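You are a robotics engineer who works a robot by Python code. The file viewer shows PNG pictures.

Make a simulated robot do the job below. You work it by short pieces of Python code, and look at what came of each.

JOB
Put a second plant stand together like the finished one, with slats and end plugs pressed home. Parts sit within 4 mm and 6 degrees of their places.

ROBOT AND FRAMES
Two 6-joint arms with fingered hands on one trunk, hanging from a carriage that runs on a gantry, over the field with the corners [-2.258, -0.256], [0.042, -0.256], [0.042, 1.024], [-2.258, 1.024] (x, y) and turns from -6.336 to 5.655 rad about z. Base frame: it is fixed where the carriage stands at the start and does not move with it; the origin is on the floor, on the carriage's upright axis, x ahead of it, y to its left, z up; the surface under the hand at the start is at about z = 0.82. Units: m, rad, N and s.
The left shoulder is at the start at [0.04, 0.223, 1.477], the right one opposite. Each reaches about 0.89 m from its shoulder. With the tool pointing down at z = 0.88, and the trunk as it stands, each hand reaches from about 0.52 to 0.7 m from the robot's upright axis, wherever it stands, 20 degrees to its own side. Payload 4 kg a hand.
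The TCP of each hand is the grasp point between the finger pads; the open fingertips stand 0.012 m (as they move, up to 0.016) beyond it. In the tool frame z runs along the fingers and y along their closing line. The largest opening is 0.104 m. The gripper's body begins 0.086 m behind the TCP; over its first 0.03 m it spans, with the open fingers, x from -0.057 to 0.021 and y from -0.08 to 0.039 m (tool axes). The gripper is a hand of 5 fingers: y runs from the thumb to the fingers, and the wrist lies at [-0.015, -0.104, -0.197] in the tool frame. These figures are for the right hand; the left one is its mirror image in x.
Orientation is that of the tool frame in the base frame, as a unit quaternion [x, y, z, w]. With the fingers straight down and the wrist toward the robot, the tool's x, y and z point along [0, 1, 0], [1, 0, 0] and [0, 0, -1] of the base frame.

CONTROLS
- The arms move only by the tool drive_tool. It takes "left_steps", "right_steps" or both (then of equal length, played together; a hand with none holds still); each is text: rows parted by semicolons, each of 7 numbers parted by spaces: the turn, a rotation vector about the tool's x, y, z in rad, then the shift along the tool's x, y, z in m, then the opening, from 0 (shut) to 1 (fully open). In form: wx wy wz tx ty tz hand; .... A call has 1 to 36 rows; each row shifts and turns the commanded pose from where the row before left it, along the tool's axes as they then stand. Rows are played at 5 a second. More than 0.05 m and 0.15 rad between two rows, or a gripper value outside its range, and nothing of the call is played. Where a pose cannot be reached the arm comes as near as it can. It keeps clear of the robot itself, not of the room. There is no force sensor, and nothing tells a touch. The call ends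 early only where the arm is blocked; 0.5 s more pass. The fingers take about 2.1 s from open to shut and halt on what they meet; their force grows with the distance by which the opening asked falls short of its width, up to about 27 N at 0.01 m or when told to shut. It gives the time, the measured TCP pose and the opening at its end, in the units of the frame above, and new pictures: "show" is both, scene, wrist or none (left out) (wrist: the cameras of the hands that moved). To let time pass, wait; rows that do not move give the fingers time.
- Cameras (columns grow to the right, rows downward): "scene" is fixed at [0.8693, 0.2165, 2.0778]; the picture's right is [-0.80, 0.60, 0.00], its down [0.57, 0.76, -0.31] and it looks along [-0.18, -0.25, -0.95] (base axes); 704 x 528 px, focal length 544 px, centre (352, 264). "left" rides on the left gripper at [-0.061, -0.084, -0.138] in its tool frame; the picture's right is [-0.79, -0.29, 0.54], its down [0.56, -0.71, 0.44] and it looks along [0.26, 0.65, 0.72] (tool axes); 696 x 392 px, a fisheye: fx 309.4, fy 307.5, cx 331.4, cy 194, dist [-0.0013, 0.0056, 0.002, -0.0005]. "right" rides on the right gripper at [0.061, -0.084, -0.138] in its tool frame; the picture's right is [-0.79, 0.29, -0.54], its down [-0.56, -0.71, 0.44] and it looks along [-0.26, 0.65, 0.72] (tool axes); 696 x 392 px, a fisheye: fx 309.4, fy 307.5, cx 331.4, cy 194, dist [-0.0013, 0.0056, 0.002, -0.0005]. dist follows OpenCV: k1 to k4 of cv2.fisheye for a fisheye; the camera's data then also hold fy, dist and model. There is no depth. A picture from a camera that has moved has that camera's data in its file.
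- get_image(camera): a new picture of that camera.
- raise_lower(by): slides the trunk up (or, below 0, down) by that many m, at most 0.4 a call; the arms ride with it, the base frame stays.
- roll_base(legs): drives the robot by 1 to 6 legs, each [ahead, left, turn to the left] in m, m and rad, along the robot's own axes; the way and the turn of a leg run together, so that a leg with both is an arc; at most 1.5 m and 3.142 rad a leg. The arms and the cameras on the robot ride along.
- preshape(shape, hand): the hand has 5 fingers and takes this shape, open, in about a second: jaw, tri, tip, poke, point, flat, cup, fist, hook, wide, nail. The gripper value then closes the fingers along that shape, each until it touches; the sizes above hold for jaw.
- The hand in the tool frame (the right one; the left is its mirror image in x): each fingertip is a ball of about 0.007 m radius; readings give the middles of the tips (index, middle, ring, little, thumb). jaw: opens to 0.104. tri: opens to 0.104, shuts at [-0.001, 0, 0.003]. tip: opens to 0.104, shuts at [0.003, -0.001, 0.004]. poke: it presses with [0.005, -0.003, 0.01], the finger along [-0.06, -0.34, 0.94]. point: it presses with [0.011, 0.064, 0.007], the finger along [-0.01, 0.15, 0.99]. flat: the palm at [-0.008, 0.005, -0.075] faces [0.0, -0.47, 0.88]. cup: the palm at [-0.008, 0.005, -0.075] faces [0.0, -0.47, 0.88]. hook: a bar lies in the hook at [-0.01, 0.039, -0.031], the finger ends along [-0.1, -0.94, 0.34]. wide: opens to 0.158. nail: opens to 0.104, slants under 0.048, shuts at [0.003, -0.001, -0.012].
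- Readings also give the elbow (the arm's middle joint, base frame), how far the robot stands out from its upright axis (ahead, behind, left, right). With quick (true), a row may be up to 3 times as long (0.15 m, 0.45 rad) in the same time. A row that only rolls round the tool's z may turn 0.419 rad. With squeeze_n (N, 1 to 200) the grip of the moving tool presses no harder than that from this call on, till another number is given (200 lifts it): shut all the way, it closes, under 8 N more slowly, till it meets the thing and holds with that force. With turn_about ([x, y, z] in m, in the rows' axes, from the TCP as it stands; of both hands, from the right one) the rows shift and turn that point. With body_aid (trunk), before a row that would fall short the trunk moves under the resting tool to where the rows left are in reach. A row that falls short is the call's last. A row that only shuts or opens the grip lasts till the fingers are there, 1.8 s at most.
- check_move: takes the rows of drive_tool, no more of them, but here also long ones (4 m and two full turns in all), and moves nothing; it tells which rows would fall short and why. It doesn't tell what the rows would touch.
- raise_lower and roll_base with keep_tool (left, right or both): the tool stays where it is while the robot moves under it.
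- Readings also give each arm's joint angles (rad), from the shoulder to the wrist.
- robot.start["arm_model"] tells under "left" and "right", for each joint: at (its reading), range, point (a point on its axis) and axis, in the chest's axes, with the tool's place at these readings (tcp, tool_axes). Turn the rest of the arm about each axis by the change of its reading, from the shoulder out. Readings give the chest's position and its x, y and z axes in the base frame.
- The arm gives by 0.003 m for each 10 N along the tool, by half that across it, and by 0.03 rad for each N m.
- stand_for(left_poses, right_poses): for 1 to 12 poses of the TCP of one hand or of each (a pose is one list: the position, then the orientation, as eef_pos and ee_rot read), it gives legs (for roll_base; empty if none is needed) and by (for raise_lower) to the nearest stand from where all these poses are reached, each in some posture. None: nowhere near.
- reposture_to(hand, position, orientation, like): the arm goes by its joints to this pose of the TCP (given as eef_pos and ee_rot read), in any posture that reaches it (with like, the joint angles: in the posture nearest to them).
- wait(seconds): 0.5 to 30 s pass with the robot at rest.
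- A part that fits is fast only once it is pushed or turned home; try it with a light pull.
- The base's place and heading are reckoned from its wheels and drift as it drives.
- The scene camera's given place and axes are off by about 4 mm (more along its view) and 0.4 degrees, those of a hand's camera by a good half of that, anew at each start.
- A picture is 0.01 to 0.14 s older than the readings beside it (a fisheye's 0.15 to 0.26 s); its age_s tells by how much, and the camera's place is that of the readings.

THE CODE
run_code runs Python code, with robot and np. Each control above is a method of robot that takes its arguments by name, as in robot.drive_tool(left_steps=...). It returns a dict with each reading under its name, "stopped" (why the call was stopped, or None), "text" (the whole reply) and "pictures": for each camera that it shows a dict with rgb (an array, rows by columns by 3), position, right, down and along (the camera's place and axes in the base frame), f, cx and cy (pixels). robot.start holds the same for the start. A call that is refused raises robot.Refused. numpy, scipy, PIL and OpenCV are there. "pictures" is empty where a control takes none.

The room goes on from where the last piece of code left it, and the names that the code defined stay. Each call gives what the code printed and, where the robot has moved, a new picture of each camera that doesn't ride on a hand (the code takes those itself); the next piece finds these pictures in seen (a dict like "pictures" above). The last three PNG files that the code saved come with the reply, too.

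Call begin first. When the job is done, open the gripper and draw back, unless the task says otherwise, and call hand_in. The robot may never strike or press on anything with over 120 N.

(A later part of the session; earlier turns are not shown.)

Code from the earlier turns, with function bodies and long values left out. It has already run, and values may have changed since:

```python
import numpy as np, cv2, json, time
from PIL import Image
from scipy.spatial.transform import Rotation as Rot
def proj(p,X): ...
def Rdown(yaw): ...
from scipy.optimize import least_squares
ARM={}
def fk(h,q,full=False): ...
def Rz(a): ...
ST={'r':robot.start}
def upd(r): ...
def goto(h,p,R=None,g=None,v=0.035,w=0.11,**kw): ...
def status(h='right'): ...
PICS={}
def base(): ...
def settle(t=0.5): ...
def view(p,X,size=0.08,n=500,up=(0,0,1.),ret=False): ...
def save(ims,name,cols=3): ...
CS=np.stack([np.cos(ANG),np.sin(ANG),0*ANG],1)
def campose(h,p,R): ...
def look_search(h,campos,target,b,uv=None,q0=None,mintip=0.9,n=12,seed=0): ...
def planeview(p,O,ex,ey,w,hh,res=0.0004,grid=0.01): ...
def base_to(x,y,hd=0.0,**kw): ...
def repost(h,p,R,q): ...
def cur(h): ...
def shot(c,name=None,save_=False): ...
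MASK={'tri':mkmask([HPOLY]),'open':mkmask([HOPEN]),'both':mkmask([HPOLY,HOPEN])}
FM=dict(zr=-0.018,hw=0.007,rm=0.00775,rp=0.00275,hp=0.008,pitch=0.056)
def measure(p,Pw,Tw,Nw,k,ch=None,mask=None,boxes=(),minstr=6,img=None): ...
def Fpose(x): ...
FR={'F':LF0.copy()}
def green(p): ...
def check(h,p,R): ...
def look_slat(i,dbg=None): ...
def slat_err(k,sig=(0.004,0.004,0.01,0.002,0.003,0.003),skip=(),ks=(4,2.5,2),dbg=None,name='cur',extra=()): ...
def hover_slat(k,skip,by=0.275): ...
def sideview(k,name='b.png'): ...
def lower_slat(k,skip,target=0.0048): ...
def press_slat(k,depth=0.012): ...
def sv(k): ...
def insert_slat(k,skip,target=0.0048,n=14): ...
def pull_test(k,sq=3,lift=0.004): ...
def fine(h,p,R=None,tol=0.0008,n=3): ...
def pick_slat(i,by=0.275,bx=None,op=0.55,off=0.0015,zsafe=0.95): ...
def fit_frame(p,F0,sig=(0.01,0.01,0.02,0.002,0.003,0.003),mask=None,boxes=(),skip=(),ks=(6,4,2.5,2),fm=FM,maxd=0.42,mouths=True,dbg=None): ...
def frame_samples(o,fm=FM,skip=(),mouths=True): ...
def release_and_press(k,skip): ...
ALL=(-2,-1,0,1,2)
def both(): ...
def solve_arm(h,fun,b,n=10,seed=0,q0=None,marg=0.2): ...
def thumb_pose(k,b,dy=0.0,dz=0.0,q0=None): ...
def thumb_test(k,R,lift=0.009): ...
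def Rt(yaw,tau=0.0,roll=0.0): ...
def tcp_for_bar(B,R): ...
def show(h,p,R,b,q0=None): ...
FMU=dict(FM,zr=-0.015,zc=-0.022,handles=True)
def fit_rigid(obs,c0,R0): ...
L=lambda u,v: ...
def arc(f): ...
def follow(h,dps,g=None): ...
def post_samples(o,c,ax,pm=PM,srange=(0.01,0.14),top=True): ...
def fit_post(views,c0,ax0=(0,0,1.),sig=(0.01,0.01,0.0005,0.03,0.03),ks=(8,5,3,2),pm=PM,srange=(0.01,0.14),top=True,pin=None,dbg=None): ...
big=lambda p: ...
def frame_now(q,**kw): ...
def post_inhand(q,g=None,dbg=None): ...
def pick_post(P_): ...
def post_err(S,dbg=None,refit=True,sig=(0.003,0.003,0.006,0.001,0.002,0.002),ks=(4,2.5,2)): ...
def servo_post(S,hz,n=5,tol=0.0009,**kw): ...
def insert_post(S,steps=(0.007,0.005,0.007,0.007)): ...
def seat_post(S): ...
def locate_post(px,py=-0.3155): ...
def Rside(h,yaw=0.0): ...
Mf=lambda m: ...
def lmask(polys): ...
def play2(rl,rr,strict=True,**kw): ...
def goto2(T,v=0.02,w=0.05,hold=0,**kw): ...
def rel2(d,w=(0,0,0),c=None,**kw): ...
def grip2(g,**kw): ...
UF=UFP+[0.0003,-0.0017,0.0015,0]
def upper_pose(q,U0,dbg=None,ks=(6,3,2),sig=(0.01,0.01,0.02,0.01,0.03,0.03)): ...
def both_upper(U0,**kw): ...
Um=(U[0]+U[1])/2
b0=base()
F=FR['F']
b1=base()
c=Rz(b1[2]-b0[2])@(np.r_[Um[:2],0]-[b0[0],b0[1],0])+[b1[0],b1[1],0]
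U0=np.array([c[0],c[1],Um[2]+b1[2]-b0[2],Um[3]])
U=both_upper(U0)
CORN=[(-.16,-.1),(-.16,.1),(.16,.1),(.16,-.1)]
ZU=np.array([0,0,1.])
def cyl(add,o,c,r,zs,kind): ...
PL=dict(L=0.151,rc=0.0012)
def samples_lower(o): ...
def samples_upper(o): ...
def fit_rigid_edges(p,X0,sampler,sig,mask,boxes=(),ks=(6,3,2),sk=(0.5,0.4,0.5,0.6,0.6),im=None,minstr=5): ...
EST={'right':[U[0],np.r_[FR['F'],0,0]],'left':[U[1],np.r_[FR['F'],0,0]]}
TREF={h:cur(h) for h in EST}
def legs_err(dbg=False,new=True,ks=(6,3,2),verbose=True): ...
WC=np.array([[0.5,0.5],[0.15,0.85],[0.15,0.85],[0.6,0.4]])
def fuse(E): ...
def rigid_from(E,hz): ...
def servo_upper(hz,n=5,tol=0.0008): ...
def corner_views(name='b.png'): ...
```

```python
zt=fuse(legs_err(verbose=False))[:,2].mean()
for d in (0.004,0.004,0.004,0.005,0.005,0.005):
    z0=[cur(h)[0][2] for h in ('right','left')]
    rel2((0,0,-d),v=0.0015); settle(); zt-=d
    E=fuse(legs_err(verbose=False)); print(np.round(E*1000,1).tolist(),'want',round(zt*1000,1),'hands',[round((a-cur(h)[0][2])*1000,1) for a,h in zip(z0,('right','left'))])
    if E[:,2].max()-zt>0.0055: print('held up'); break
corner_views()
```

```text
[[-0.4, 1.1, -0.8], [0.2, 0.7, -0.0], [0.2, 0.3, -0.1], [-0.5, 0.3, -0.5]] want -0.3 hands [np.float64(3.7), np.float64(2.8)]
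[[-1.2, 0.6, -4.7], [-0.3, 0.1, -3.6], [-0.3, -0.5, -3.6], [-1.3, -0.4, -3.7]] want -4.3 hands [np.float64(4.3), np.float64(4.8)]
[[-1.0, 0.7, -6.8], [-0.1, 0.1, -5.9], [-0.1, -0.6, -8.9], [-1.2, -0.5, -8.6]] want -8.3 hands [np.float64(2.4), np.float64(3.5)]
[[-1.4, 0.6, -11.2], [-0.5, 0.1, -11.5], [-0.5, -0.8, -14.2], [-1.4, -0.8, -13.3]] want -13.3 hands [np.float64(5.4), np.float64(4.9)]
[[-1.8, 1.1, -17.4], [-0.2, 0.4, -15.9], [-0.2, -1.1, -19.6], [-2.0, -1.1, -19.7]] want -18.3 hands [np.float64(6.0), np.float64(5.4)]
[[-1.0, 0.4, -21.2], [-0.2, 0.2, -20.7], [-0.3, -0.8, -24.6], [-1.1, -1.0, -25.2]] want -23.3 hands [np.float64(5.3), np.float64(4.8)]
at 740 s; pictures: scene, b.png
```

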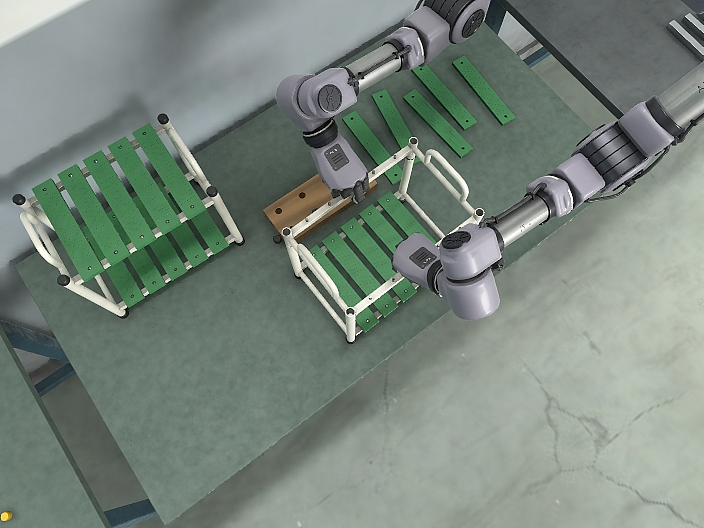

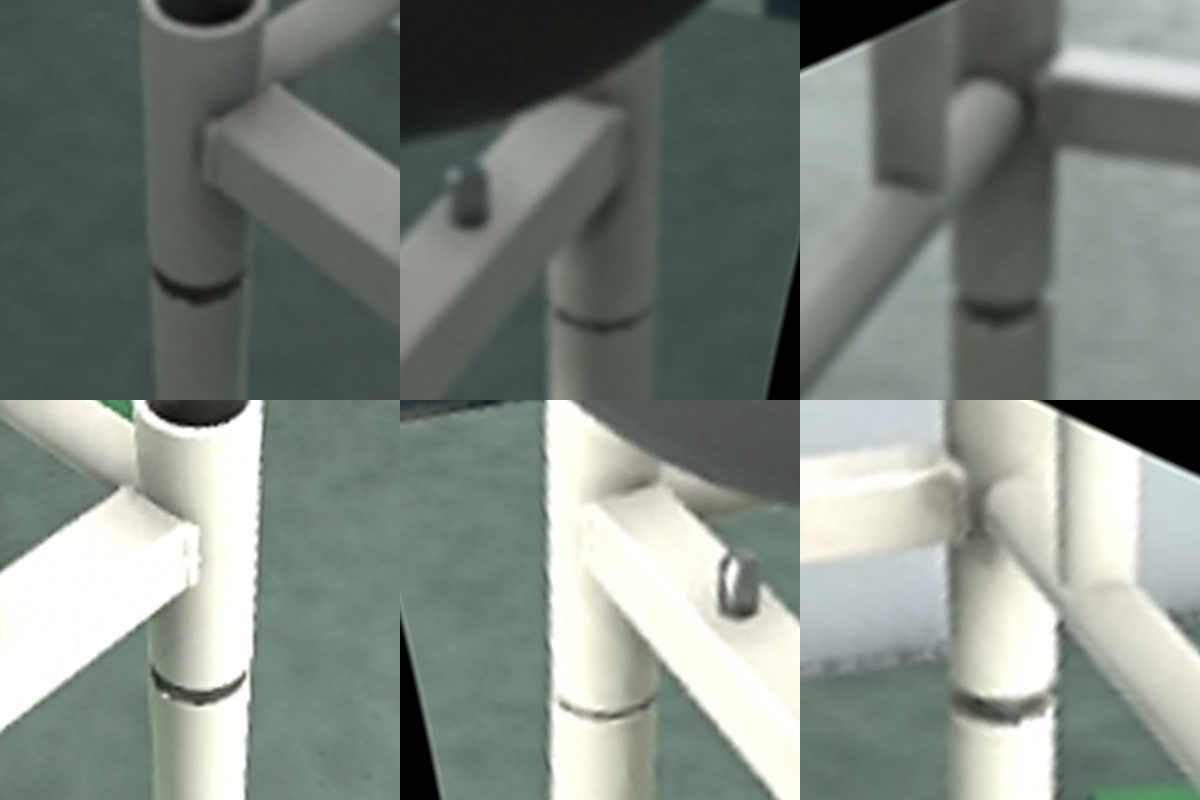

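```python
import inspect
print(status('right')); print(status('left')); print(base())
corner_views()
```

```text
t 739.6 right [ 0.5823 -0.1659  1.0822] z [-0.0106  0.0931 -0.9956] y [-0.0259  0.9953  0.0933] open 0.0066 q [0.565, -0.084, 0.0, 1.161, 0.672, -1.672, -1.438] base [0.0301, -0.074, 0.021] chest [0.0304, -0.0733, 1.5659]
None
t 739.6 left [0.5785 0.032  1.0814] z [-0.0049 -0.093  -0.9957] y [ 0.0273 -0.9953  0.0929] open 0.0046 q [0.564, -0.108, 0.0, 1.157, 0.649, -1.656, -1.428] base [0.0301, -0.074, 0.021] chest [0.0304, -0.0733, 1.5659]
None
(0.0304, -0.0733, np.float64(0.02250295288598338), 1.5659)
at 740 s; pictures: b.png
```

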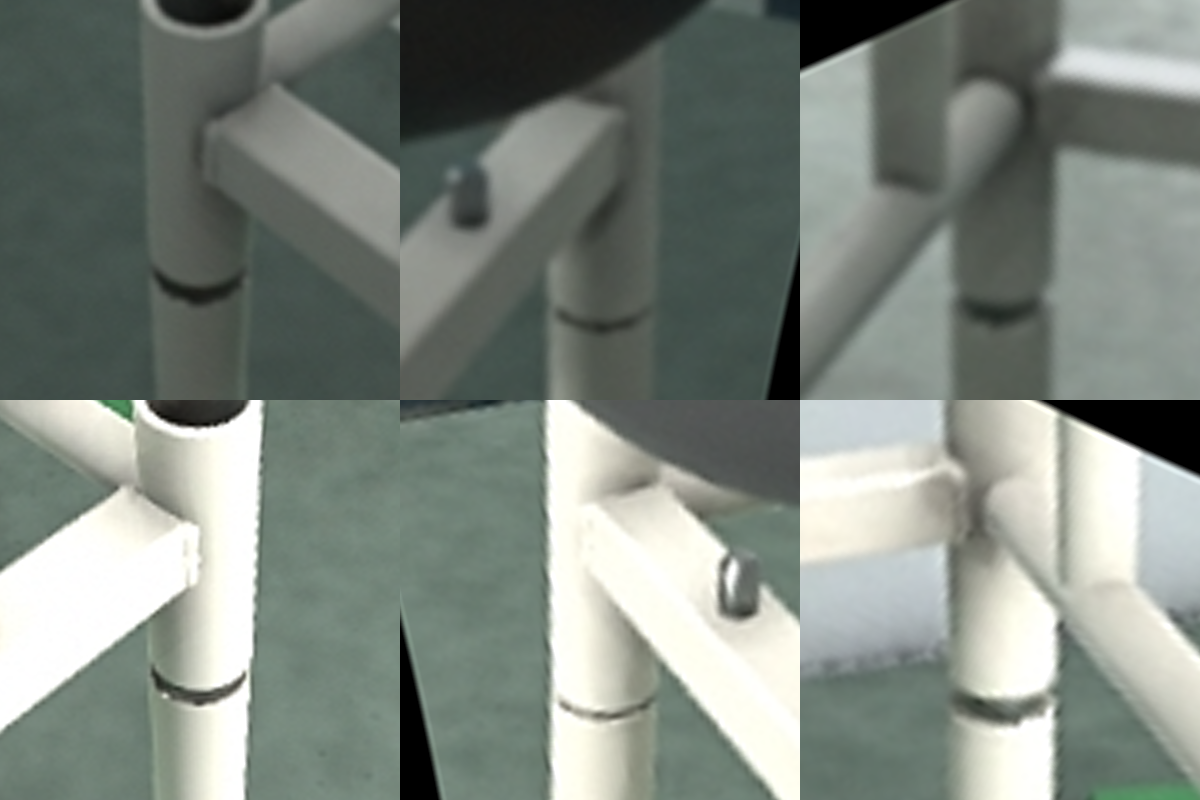

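```python
rel2((0,0,-0.004),v=0.0015,hold=2)
legs_err(); corner_views()
```

```text
right [[-1.2, 0.5, -27.3], [0.0, 0.5, -30.4], [-0.0, -1.4, -29.3], [-1.2, -1.4, -26.2]] 
  left [[-0.2, 0.9, -26.7], [0.6, 0.9, -27.1], [0.6, -0.3, -28.0], [-0.2, -0.3, -27.6]]
at 741 s; pictures: scene, b.png
```

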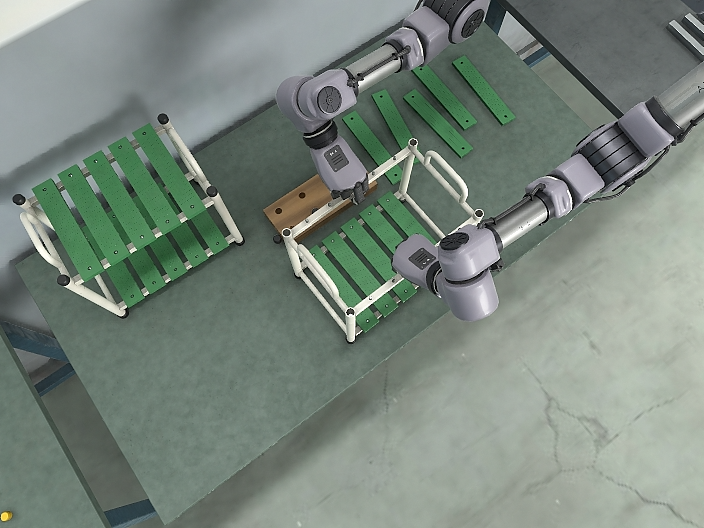

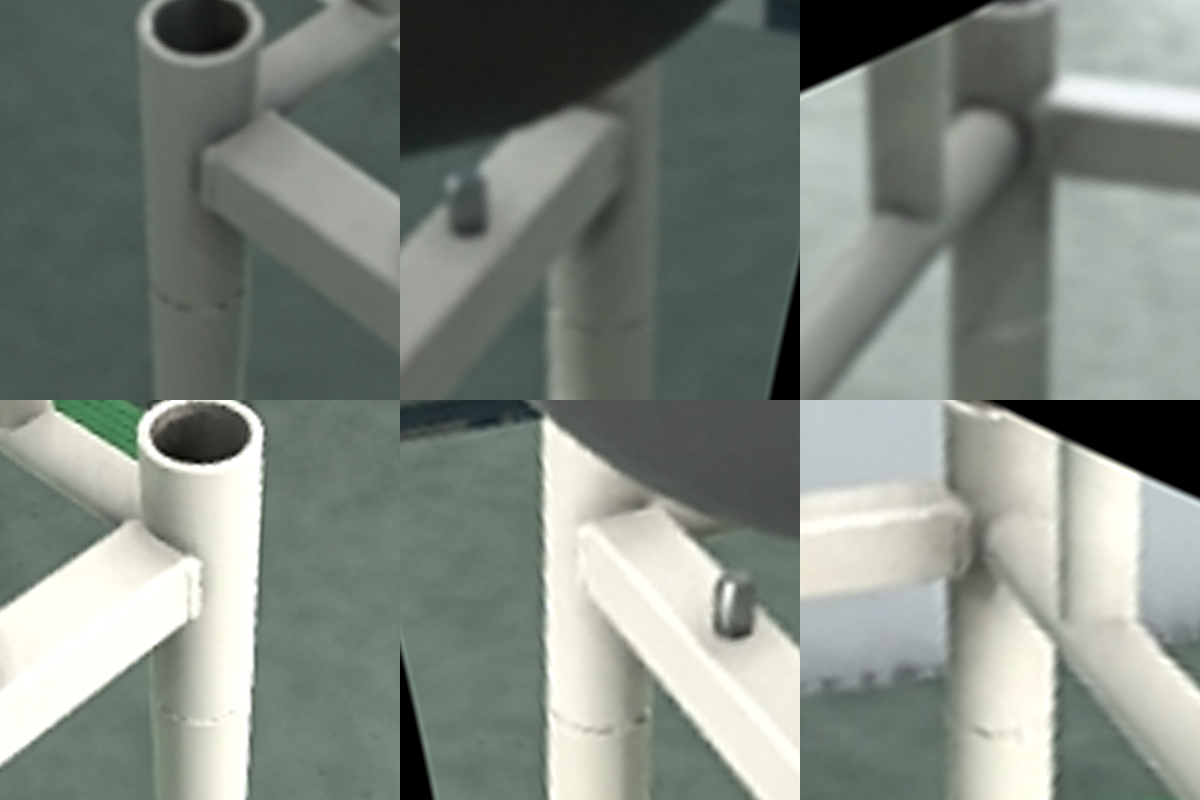

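```python
rel2((0,0,-0.003),v=0.0015,hold=2)
status('right'); status('left')
rel2((0,0,0.002),v=0.002)
grip2(0.35)
legs_err(); corner_views()
status('right'); status('left')
```

```text
t 741.9 right [ 0.5849 -0.166   1.0785] z [-0.0083  0.0944 -0.9955] y [-0.0252  0.9952  0.0946] open 0.0064 q [0.572, -0.082, 0.0, 1.136, 0.674, -1.656, -1.45] base [0.0301, -0.074, 0.021] chest [0.0308, -0.0733, 1.5661]
t 741.9 left [0.5798 0.0326 1.0782] z [-0.0096 -0.0879 -0.9961] y [ 0.0264 -0.9958  0.0876] open 0.0047 q [0.572, -0.108, 0.0, 1.133, 0.644, -1.648, -1.435] base [0.0301, -0.074, 0.021] chest [0.0308, -0.0733, 1.5661]
  right [[-0.5, 0.1, -27.8], [0.1, 0.1, -30.5], [0.1, -0.9, -29.6], [-0.5, -0.9, -26.8]] 
  left [[0.1, 0.7, -30.6], [0.2, 0.7, -28.3], [0.2, 0.4, -27.4], [0.1, 0.4, -29.7]] 
t 744.8 right [ 0.5842 -0.1664  1.0793] z [-0.0108  0.0844 -0.9964] y [-0.0236  0.9961  0.0847] open 0.0372 q [0.571, -0.086, 0.0, 1.143, 0.661, -1.662, -1.443] base [0.0301, -0.074, 0.021] chest [0.0307, -0.0733, 1.5659]
t 744.8 left [0.5791 0.0324 1.0767] z [-0.0123 -0.088  -0.996 ] y [ 0.0276 -0.9957  0.0876] open 0.0357 q [0.572, -0.108, 0.0, 1.129, 0.644, -1.646, -1.435] base [0.0301, -0.074, 0.021] chest [0.0307, -0.0733, 1.5659]
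at 745 s; pictures: scene, b.png
```

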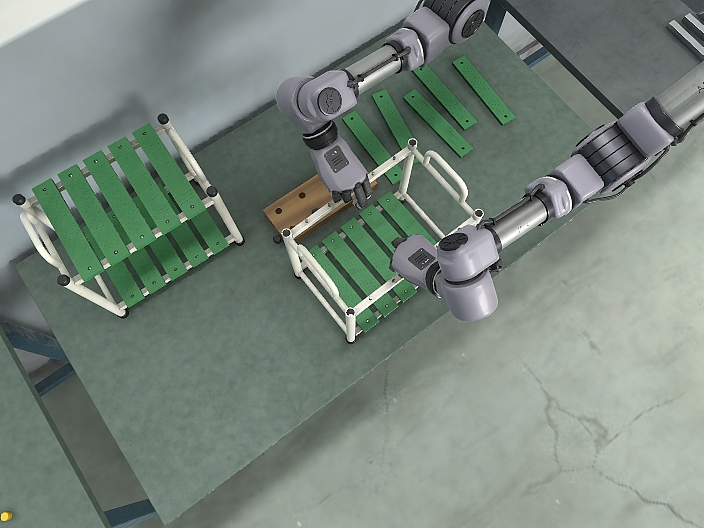

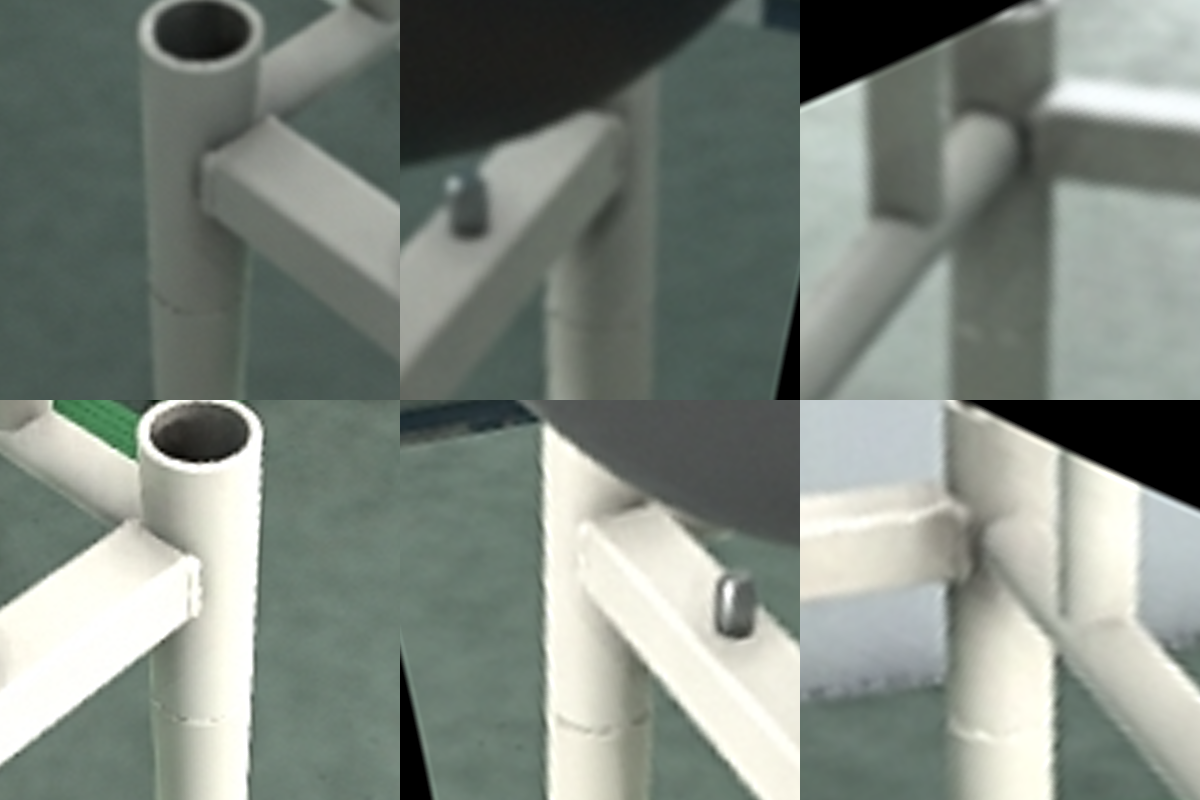

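```python
rel2((0,0,0.10),v=0.02)
status('right'); status('left')
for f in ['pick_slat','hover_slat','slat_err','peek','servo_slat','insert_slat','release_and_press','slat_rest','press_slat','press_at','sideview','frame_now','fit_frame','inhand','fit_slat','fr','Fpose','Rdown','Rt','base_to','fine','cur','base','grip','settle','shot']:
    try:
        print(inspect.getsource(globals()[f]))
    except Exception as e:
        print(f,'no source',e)
print(FM,FMU,FR,PL)
```

```text
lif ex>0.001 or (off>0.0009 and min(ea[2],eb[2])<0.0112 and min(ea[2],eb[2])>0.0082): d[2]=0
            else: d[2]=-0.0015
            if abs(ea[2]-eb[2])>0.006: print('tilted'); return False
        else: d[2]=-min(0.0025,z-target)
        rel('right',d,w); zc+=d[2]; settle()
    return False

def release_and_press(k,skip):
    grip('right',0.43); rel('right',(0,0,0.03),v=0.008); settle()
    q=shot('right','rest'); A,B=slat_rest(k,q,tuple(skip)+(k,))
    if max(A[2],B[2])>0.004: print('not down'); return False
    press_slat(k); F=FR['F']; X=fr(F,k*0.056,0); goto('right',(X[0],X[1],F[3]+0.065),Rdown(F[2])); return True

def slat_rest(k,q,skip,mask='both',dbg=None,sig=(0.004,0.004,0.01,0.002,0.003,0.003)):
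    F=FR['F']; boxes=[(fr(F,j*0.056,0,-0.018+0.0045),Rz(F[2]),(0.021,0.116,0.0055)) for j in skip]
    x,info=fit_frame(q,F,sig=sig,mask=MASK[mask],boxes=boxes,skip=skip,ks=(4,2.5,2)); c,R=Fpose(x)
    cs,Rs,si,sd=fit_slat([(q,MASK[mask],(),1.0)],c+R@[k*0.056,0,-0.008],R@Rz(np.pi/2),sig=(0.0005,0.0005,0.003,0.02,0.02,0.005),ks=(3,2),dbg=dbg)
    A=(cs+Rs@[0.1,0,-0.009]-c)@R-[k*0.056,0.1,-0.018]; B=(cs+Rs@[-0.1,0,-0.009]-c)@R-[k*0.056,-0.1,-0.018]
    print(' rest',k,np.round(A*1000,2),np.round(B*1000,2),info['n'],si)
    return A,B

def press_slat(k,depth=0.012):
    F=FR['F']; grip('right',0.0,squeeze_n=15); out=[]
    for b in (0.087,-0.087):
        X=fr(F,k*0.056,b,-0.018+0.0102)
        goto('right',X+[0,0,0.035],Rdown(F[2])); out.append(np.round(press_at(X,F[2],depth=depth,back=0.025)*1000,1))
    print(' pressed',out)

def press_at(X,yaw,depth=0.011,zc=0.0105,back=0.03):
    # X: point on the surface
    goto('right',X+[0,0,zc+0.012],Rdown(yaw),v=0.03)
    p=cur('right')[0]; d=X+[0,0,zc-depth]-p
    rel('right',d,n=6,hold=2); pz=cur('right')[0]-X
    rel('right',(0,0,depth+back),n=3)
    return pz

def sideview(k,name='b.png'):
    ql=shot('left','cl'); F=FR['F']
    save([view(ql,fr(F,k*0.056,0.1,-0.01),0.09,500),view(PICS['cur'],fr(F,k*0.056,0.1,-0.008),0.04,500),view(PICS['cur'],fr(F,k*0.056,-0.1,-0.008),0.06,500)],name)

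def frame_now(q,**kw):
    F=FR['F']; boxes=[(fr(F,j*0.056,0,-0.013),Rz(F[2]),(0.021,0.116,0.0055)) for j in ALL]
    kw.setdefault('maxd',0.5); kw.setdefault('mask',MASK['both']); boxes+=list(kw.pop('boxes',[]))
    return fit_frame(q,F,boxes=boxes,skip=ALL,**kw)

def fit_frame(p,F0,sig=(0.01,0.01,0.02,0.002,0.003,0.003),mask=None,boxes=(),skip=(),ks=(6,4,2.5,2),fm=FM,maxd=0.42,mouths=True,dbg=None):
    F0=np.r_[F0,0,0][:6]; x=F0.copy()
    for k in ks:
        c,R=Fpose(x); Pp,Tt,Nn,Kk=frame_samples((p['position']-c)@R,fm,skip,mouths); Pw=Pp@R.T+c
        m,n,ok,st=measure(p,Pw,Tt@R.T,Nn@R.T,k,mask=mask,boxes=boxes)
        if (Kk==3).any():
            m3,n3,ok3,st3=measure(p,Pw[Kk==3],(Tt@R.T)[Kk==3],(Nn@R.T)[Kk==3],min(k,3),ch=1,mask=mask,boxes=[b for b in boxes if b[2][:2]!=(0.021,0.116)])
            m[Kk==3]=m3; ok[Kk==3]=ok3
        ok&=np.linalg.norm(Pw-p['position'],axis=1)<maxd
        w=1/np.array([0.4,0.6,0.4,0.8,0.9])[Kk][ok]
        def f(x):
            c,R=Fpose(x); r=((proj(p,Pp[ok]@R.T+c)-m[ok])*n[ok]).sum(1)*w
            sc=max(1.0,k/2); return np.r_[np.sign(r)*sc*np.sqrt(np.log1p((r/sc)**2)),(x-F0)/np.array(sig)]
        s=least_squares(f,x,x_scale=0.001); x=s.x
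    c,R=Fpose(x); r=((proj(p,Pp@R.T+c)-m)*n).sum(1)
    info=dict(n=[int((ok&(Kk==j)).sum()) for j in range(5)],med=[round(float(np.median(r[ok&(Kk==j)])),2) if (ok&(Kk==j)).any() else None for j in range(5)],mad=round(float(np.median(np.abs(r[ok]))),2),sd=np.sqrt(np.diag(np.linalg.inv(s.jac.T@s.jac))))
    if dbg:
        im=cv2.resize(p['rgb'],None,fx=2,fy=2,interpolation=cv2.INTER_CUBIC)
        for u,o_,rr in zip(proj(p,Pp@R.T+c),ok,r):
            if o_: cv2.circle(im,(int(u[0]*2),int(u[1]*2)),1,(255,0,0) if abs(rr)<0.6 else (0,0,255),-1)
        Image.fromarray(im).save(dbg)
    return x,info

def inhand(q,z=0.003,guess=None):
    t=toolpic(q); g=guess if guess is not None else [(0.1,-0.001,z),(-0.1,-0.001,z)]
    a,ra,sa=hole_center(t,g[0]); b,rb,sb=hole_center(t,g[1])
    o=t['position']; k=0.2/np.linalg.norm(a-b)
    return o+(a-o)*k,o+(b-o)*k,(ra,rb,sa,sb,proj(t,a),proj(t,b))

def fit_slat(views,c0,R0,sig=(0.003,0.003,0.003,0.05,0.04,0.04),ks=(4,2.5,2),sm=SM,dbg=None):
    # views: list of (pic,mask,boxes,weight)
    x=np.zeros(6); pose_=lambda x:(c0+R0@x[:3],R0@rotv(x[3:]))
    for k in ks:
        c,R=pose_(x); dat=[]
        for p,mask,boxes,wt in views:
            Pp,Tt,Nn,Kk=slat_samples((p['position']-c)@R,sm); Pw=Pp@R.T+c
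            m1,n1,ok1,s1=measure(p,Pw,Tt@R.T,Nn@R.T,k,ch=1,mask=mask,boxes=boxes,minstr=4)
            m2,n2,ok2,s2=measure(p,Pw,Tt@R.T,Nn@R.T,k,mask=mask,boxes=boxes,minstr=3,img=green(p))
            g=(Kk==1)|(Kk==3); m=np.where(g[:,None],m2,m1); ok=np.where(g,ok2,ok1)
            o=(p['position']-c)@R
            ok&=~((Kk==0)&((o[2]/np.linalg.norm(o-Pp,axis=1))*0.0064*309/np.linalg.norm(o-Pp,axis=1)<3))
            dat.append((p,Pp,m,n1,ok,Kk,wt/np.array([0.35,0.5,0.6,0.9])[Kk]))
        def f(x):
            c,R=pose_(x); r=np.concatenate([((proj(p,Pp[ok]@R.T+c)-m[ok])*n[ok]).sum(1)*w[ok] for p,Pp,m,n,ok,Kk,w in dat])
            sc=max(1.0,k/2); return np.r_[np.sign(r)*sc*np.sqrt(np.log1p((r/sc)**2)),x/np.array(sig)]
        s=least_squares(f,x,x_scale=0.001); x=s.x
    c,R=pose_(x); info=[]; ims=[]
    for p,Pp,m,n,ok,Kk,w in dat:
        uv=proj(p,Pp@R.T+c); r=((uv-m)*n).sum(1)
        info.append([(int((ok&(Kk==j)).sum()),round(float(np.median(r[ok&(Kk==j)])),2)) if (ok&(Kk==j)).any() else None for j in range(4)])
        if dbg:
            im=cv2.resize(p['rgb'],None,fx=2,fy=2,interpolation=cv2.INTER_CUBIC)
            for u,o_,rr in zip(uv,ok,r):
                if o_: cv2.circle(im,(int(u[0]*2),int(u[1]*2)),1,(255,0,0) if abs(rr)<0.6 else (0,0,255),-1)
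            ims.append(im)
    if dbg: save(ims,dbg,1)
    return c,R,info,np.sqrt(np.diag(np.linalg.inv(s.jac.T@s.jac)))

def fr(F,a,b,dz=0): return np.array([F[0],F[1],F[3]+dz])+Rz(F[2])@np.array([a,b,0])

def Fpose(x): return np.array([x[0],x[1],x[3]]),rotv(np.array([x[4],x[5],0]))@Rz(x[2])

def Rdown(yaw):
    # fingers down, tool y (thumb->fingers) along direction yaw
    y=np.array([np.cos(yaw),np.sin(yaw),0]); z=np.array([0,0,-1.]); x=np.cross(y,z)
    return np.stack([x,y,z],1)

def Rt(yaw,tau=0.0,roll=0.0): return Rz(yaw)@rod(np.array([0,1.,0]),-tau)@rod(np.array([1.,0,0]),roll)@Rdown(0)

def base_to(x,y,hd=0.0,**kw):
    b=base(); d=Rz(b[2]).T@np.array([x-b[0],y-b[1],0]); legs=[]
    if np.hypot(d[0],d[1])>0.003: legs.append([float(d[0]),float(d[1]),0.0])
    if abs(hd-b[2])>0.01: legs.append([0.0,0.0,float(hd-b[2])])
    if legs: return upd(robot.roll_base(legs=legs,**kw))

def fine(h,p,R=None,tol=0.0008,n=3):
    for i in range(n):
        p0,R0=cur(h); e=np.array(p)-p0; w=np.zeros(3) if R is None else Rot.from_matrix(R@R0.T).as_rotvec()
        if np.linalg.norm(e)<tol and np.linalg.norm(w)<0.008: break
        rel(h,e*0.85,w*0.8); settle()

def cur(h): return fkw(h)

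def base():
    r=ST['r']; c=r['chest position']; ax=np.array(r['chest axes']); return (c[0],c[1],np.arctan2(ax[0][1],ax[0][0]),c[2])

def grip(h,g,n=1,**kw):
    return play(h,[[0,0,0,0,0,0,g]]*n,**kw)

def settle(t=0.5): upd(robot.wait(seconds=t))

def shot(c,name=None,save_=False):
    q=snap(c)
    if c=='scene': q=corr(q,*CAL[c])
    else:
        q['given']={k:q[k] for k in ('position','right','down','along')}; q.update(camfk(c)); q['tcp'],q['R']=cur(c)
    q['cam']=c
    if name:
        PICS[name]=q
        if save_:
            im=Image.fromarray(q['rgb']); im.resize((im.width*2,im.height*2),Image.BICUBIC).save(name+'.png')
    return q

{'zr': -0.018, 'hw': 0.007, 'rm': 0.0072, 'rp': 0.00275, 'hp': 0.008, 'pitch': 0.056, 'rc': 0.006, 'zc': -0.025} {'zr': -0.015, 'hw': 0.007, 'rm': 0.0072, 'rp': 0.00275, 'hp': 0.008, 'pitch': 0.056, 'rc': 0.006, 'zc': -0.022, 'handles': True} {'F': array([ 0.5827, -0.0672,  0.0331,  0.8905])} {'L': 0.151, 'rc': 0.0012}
at 746 s; pictures: scene
```

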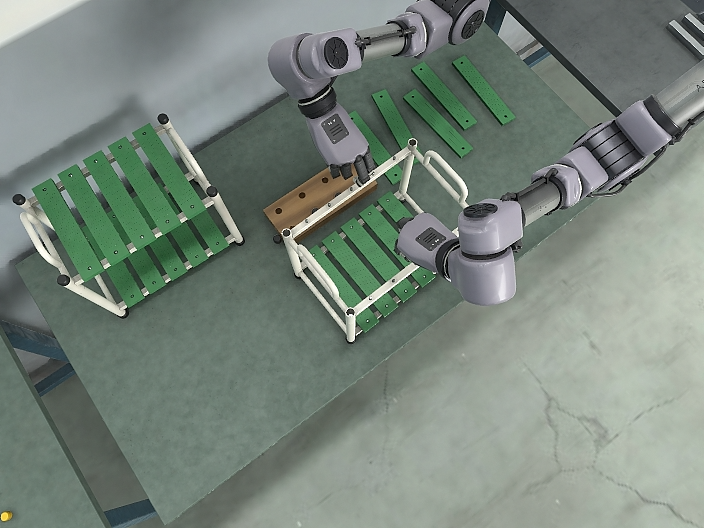

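```python
status('right'); status('left')
```

```text
t 746.5 right [ 0.5832 -0.167   1.1785] z [-0.0118  0.0854 -0.9963] y [-0.024   0.996   0.0856] open 0.0372 q [0.592, -0.096, 0.0, 1.428, 0.695, -1.899, -1.243] base [0.0301, -0.074, 0.021] chest [0.0307, -0.0733, 1.5659]
t 746.5 left [0.5792 0.0341 1.1792] z [-0.0109 -0.0887 -0.996 ] y [ 0.0258 -0.9957  0.0884] open 0.0357 q [0.595, -0.12, 0.0, 1.421, 0.674, -1.892, -1.236] base [0.0301, -0.074, 0.021] chest [0.0307, -0.0733, 1.5659]
at 746 s; pictures: none, as the robot has not moved
```

```python
rel2((0,0,0.035),v=0.02)
print(check('left',(0.52,0.28,1.21),Rdown(0))); print(check('right',(0.52,-0.42,1.21),Rdown(0)))
goto('left',(0.52,0.28,1.21),Rdown(0)); goto('right',(0.52,-0.42,1.21),Rdown(0))
status('right'); status('left')
base_to(0.04,0.275); settle(); print(base())
status('right'); status('left')
```

```text
every row is in reach
every row is in reach
t 754.0 right [ 0.5207 -0.4209  1.2114] z [ 0.0019  0.0074 -1.    ] y [0.9999 0.0066 0.0019] open 0.0372 q [0.084, 0.433, 0.0, 2.107, 0.36, -1.504, 0.234] base [0.0301, -0.074, 0.021] chest [0.0307, -0.0734, 1.5659]
t 754.0 left [0.5192 0.2795 1.2099] z [ 0.002   0.0008 -1.    ] y [ 0.9999 -0.0049  0.002 ] open 0.0357 q [0.143, 0.34, 0.0, 2.065, 0.312, -1.534, 0.136] base [0.0301, -0.074, 0.021] chest [0.0307, -0.0734, 1.5659]
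(0.0396, 0.2745, np.float64(0.005499944542673213), 1.566)
t 757.1 right [ 0.5235 -0.0815  1.211 ] z [-0.0013  0.0048 -1.    ] y [ 1.     -0.0094 -0.0013] open 0.0372 q [0.086, 0.431, 0.0, 2.105, 0.358, -1.508, 0.23] base [0.0382, 0.2723, 0.002] chest [0.0396, 0.2745, 1.566]
t 757.1 left [0.5337 0.619  1.2093] z [ 0.002   0.0006 -1.    ] y [ 0.9998 -0.022   0.002 ] open 0.0357 q [0.141, 0.34, 0.0, 2.065, 0.312, -1.532, 0.136] base [0.0382, 0.2723, 0.002] chest [0.0396, 0.2745, 1.566]
at 757 s; pictures: scene
```

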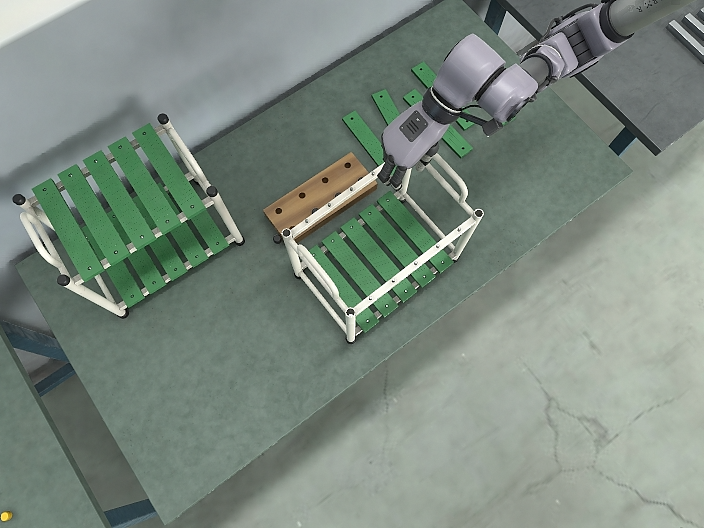

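```python
b=base()
for cp in [(0.58,0.22,1.16),(0.58,0.25,1.18),(0.55,0.22,1.14),(0.50,0.25,1.16)]:
    for uv in [(470,190),(400,150),(520,230)]:
        c,q,p,R=look_search('left',np.array(cp),np.array([0.583,-0.067,1.13]),b,uv=uv,mintip=1.0,n=5)
        cam=campose('left',p,R)
        print(cp,uv,'cost %.2f'%c,'q',np.round(q,2),'tcp',np.round(p,3),'z',np.round(R[:,2],2),'y',np.round(R[:,1],2),'cam',np.round(cam['position'],3),np.round(proj(cam,np.array([0.583,-0.067,1.13]))))
print(ARM['left']['rng'])
```

```text
(0.58, 0.22, 1.16) (470, 190) cost 5.15 q [ 0.82 -0.2   0.    0.45  1.84 -1.29 -2.48] tcp [0.658 0.136 1.212] z [ 0.48 -0.83 -0.27] y [-0.29 -0.45  0.85] cam [0.565 0.269 1.151] [535. 175.]
(0.58, 0.22, 1.16) (400, 150) cost 10.56 q [ 0.66 -0.2   0.    0.45  1.47 -1.61  0.85] tcp [0.505 0.161 1.16 ] z [-0.31 -0.7   0.65] y [ 0.08 -0.7  -0.71] cam [0.599 0.306 1.148] [410. 106.]
(0.58, 0.22, 1.16) (520, 230) cost 3.86 q [ 0.81 -0.2   0.    0.45  1.94 -1.36 -2.49] tcp [0.648 0.134 1.236] z [ 0.46 -0.87 -0.17] y [-0.31 -0.34  0.89] cam [0.561 0.261 1.159] [567. 209.]
(0.58, 0.25, 1.18) (470, 190) cost 2.49 q [ 0.86 -0.2   0.    0.45  1.7  -1.23 -2.17] tcp [0.665 0.141 1.201] z [ 0.34 -0.83 -0.45] y [-0.1  -0.51  0.86] cam [0.569 0.282 1.175] [516. 187.]
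(0.58, 0.25, 1.18) (400, 150) cost 4.97 q [ 0.69 -0.2   0.    0.45  1.35 -1.4   0.21] tcp [0.523 0.16  1.122] z [-0.54 -0.8   0.25] y [ 0.62 -0.58 -0.52] cam [0.58  0.312 1.181] [407. 150.]
(0.58, 0.25, 1.18) (520, 230) cost 1.50 q [ 0.85 -0.2   0.    0.45  1.83 -1.32 -2.27] tcp [0.657 0.134 1.233] z [ 0.36 -0.88 -0.31] y [-0.2  -0.39  0.9 ] cam [0.568 0.272 1.18 ] [549. 221.]
(0.55, 0.22, 1.14) (470, 190) cost 3.74 q [ 0.75 -0.2   0.    0.45  1.9  -1.21 -2.36] tcp [0.649 0.137 1.179] z [ 0.46 -0.83 -0.33] y [-0.07 -0.4   0.91] cam [0.538 0.261 1.133] [524. 183.]
(0.55, 0.22, 1.14) (400, 150) cost 6.60 q [ 0.76 -0.2   0.    0.45  1.76 -1.16 -2.32] tcp [0.649 0.143 1.15 ] z [ 0.44 -0.78 -0.45] y [-0.07 -0.52  0.85] cam [0.54  0.274 1.123] [482. 149.]
(0.55, 0.22, 1.14) (520, 230) cost 2.59 q [ 0.74 -0.2   0.    0.45  2.01 -1.29 -2.42] tcp [0.642 0.136 1.208] z [ 0.47 -0.86 -0.2 ] y [-0.14 -0.3   0.95] cam [0.536 0.253 1.14 ] [557. 216.]
(0.5, 0.25, 1.16) (470, 190) cost 1.33 q [ 0.68 -0.2   0.    0.45  1.78 -1.03 -1.53] tcp [0.615 0.142 1.111] z [ 0.06 -0.9  -0.43] y [ 0.65 -0.3   0.7 ] cam [0.506 0.271 1.145] [483. 209.]
(0.5, 0.25, 1.16) (400, 150) cost 2.88 q [ 0.68 -0.2   0.    0.45  1.59 -1.12 -1.31] tcp [0.579 0.146 1.089] z [-0.16 -0.87 -0.47] y [ 0.68 -0.44  0.58] cam [0.5   0.289 1.146] [431. 177.]
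(0.5, 0.25, 1.16) (520, 230) cost 0.73 q [ 0.66 -0.2   0.    0.45  1.96 -1.   -1.66] tcp [0.634 0.142 1.129] z [ 0.19 -0.92 -0.35] y [ 0.64 -0.16  0.76] cam [0.508 0.259 1.148] [520. 243.]
[[-1.1519  2.9671]
 [-0.4014  2.5656]
 [ 0.      0.    ]
 [ 0.0349  2.5133]
 [-2.8623  2.8623]
 [-2.0071  2.0071]
 [-3.002   3.002 ]]
at 757 s; pictures: none, as the robot has not moved
```

```python
res=[]
for cp in [(0.57,0.32,1.16),(0.55,0.30,1.16)]:
    for uv in [(200,150),(260,120),(330,150),(400,190),(470,190),(160,200)]:
        c,q,p,R=look_search('left',np.array(cp),np.array([0.583,-0.067,1.13]),b,uv=uv,mintip=1.0,n=4)
        cam=campose('left',p,R); res.append((c,q,p,R))
        print(len(res)-1,cp,uv,'cost %.2f'%c,'q',np.round(q,2),'tcp',np.round(p,3),'z',np.round(R[:,2],2),'y',np.round(R[:,1],2),'cam',np.round(cam['position'],3),np.round(proj(cam,np.array([0.583,-0.067,1.13]))))
save([MASK['Ltri'].astype(np.uint8)[...,None].repeat(3,2)*255,shot('left')['rgb']],'a.png',2)
```

```text
0 (0.57, 0.32, 1.16) (200, 150) cost 0.36 q [ 0.59 -0.2   0.    0.45  2.08 -1.51  0.42] tcp [0.546 0.176 1.234] z [-0.18 -0.45  0.87] y [ 0.58 -0.77 -0.28] cam [0.571 0.331 1.161] [207. 147.]
1 (0.57, 0.32, 1.16) (260, 120) cost 0.19 q [ 0.6  -0.2   0.    0.47  1.88 -1.56  0.46] tcp [0.52  0.165 1.211] z [-0.29 -0.53  0.8 ] y [ 0.48 -0.8  -0.36] cam [0.57  0.322 1.16 ] [262. 120.]
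2 (0.57, 0.32, 1.16) (330, 150) cost 0.14 q [ 0.54 -0.2   0.    0.61  1.65 -1.45  0.47] tcp [0.52  0.156 1.167] z [-0.33 -0.71  0.62] y [ 0.52 -0.69 -0.5 ] cam [0.57  0.321 1.16 ] [331. 150.]
3 (0.57, 0.32, 1.16) (400, 190) cost 0.11 q [ 0.53 -0.2   0.    0.66  1.44 -1.3   0.38] tcp [0.533 0.157 1.119] z [-0.36 -0.86  0.37] y [ 0.64 -0.51 -0.57] cam [0.57  0.321 1.16 ] [401. 190.]
4 (0.57, 0.32, 1.16) (470, 190) cost 0.09 q [ 0.53 -0.2   0.    0.7   1.21 -1.25  0.33] tcp [0.537 0.172 1.078] z [-0.41 -0.9   0.12] y [ 0.7  -0.4  -0.59] cam [0.57  0.321 1.16 ] [470. 190.]
5 (0.57, 0.32, 1.16) (160, 200) cost 0.72 q [ 0.59 -0.2   0.    0.45  2.22 -1.41  0.33] tcp [0.576 0.186 1.242] z [-0.08 -0.44  0.9 ] y [ 0.7  -0.66 -0.26] cam [0.571 0.338 1.162] [173. 195.]
6 (0.55, 0.3, 1.16) (200, 150) cost 1.49 q [ 0.58 -0.2   0.    0.45  2.02 -1.57  0.26] tcp [0.52  0.173 1.224] z [-0.31 -0.49  0.81] y [ 0.63 -0.75 -0.22] cam [0.553 0.331 1.162] [218. 145.]
7 (0.55, 0.3, 1.16) (260, 120) cost 0.88 q [ 0.59 -0.2   0.    0.45  1.83 -1.59  0.29] tcp [0.498 0.163 1.198] z [-0.4  -0.56  0.73] y [ 0.54 -0.78 -0.31] cam [0.552 0.323 1.161] [271. 117.]
8 (0.55, 0.3, 1.16) (330, 150) cost 0.54 q [ 0.61 -0.2   0.    0.45  1.64 -1.45  0.14] tcp [0.505 0.151 1.151] z [-0.45 -0.74  0.5 ] y [ 0.65 -0.66 -0.39] cam [0.55  0.317 1.161] [337. 149.]
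9 (0.55, 0.3, 1.16) (400, 190) cost 0.29 q [ 0.63 -0.2   0.    0.45  1.51 -1.24 -0.08] tcp [0.534 0.148 1.105] z [-0.42 -0.88  0.21] y [ 0.81 -0.47 -0.35] cam [0.548 0.311 1.162] [404. 191.]
10 (0.55, 0.3, 1.16) (470, 190) cost 0.15 q [ 0.65 -0.2   0.    0.45  1.37 -1.09 -0.26] tcp [0.559 0.159 1.068] z [-0.39 -0.91 -0.1 ] y [ 0.9  -0.36 -0.24] cam [0.549 0.305 1.161] [472. 191.]
11 (0.55, 0.3, 1.16) (160, 200) cost 2.21 q [ 0.57 -0.2   0.    0.45  2.17 -1.49  0.18] tcp [0.547 0.181 1.237] z [-0.22 -0.48  0.85] y [ 0.75 -0.64 -0.18] cam [0.552 0.337 1.165] [185. 193.]
at 757 s; pictures: a.png
```

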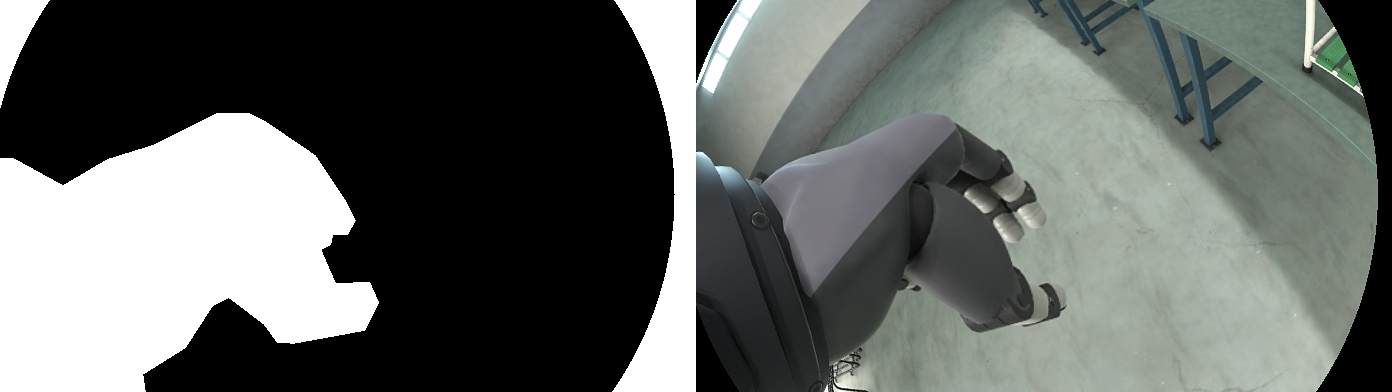

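```python
c,q,p,R=res[4]; LOOK=(q,p,R)
q0=np.array(ST['r']['left_joint angles']); Rb=Rz(b[2]); cb=np.array([b[0],b[1],b[3]])
for t in np.linspace(0,1,6): print(np.round(Rb@fk('left',q0+(q-q0)*t)[0]+cb,3))
r=repost('left',p,R,q); status('left')
goto('right',(0.583,-0.067,1.17),Rdown(0.02),g=0.40); settle(1.0); status('right')
ql=shot('left','cl',True)
p_,R_=cur('right')
im=planeview(ql,p_+R_@[0,0,-0.06],R_[:,1],R_[:,2],0.30,0.22,res=0.00025)
Image.fromarray(im).save('a.png')
print(ST['r']['text'])
```

```text
[0.534 0.619 1.209]
[0.557 0.553 1.139]
[0.568 0.467 1.09 ]
[0.568 0.369 1.065]
[0.557 0.269 1.063]
[0.537 0.172 1.078]
t 760.3 left [0.5364 0.1729 1.0771] z [-0.4139 -0.9025  0.1189] y [ 0.7033 -0.4    -0.5877] open 0.0357 q [0.536, -0.199, 0.0, 0.684, 1.216, -1.251, 0.319] base [0.0382, 0.2723, 0.002] chest [0.0396, 0.2745, 1.566]
t 762.4 right [ 0.5834 -0.0666  1.1708] z [ 0.0039  0.0002 -1.    ] y [0.9998 0.0183 0.0039] open 0.0414 q [0.232, 0.257, 0.0, 1.827, 0.246, -1.401, 0.054] base [0.0382, 0.2723, 0.002] chest [0.0396, 0.2745, 1.566]
t: 762.4
left_eef_pos: [0.5361, 0.1738, 1.0774]
left_ee_rot: [-0.419, -0.514, 0.724, -0.189]
left_opening: 0.0357
left_shape: tri
left_fingertips: [[-0.0085, 0.0252, 0.0036], [0.0102, 0.0247, 0.0043], [0.0257, -0.0067, -0.056], [0.0417, -0.0107, -0.0616], [-0.0004, -0.0258, 0.0029]]
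left_joint angles: [0.536, -0.199, 0.0, 0.684, 1.216, -1.251, 0.319]
left_elbow: [0.2774, 0.4321, 1.2927]
right_eef_pos: [0.5835, -0.0663, 1.1709]
right_ee_rot: [0.701, 0.713, 0.003, 0.0]
right_opening: 0.0414
right_shape: tri
right_fingertips: [[0.0083, 0.0283, 0.0046], [-0.0101, 0.0285, 0.004], [-0.0262, -0.0073, -0.0551], [-0.0424, -0.0082, -0.0616], [0.0005, -0.0277, 0.0033]]
right_joint angles: [0.232, 0.257, 0.0, 1.827, 0.246, -1.401, 0.054]
right_elbow: [0.1866, -0.0361, 1.2506]
trunk travel left (down, up): [-0.74, 0.06]
robot x, y, heading: [0.0382, 0.2723, 0.002]
stands out: [0.605, 0.094, 0.288, 0.405]
chest position: [0.0396, 0.2745, 1.566]
chest axes: [[1.0, 0.0055, 0.0], [-0.0055, 1.0, 0.0], [0.0, 0.0, 1.0]]
at 762 s; pictures: scene, cl.png, a.png
```

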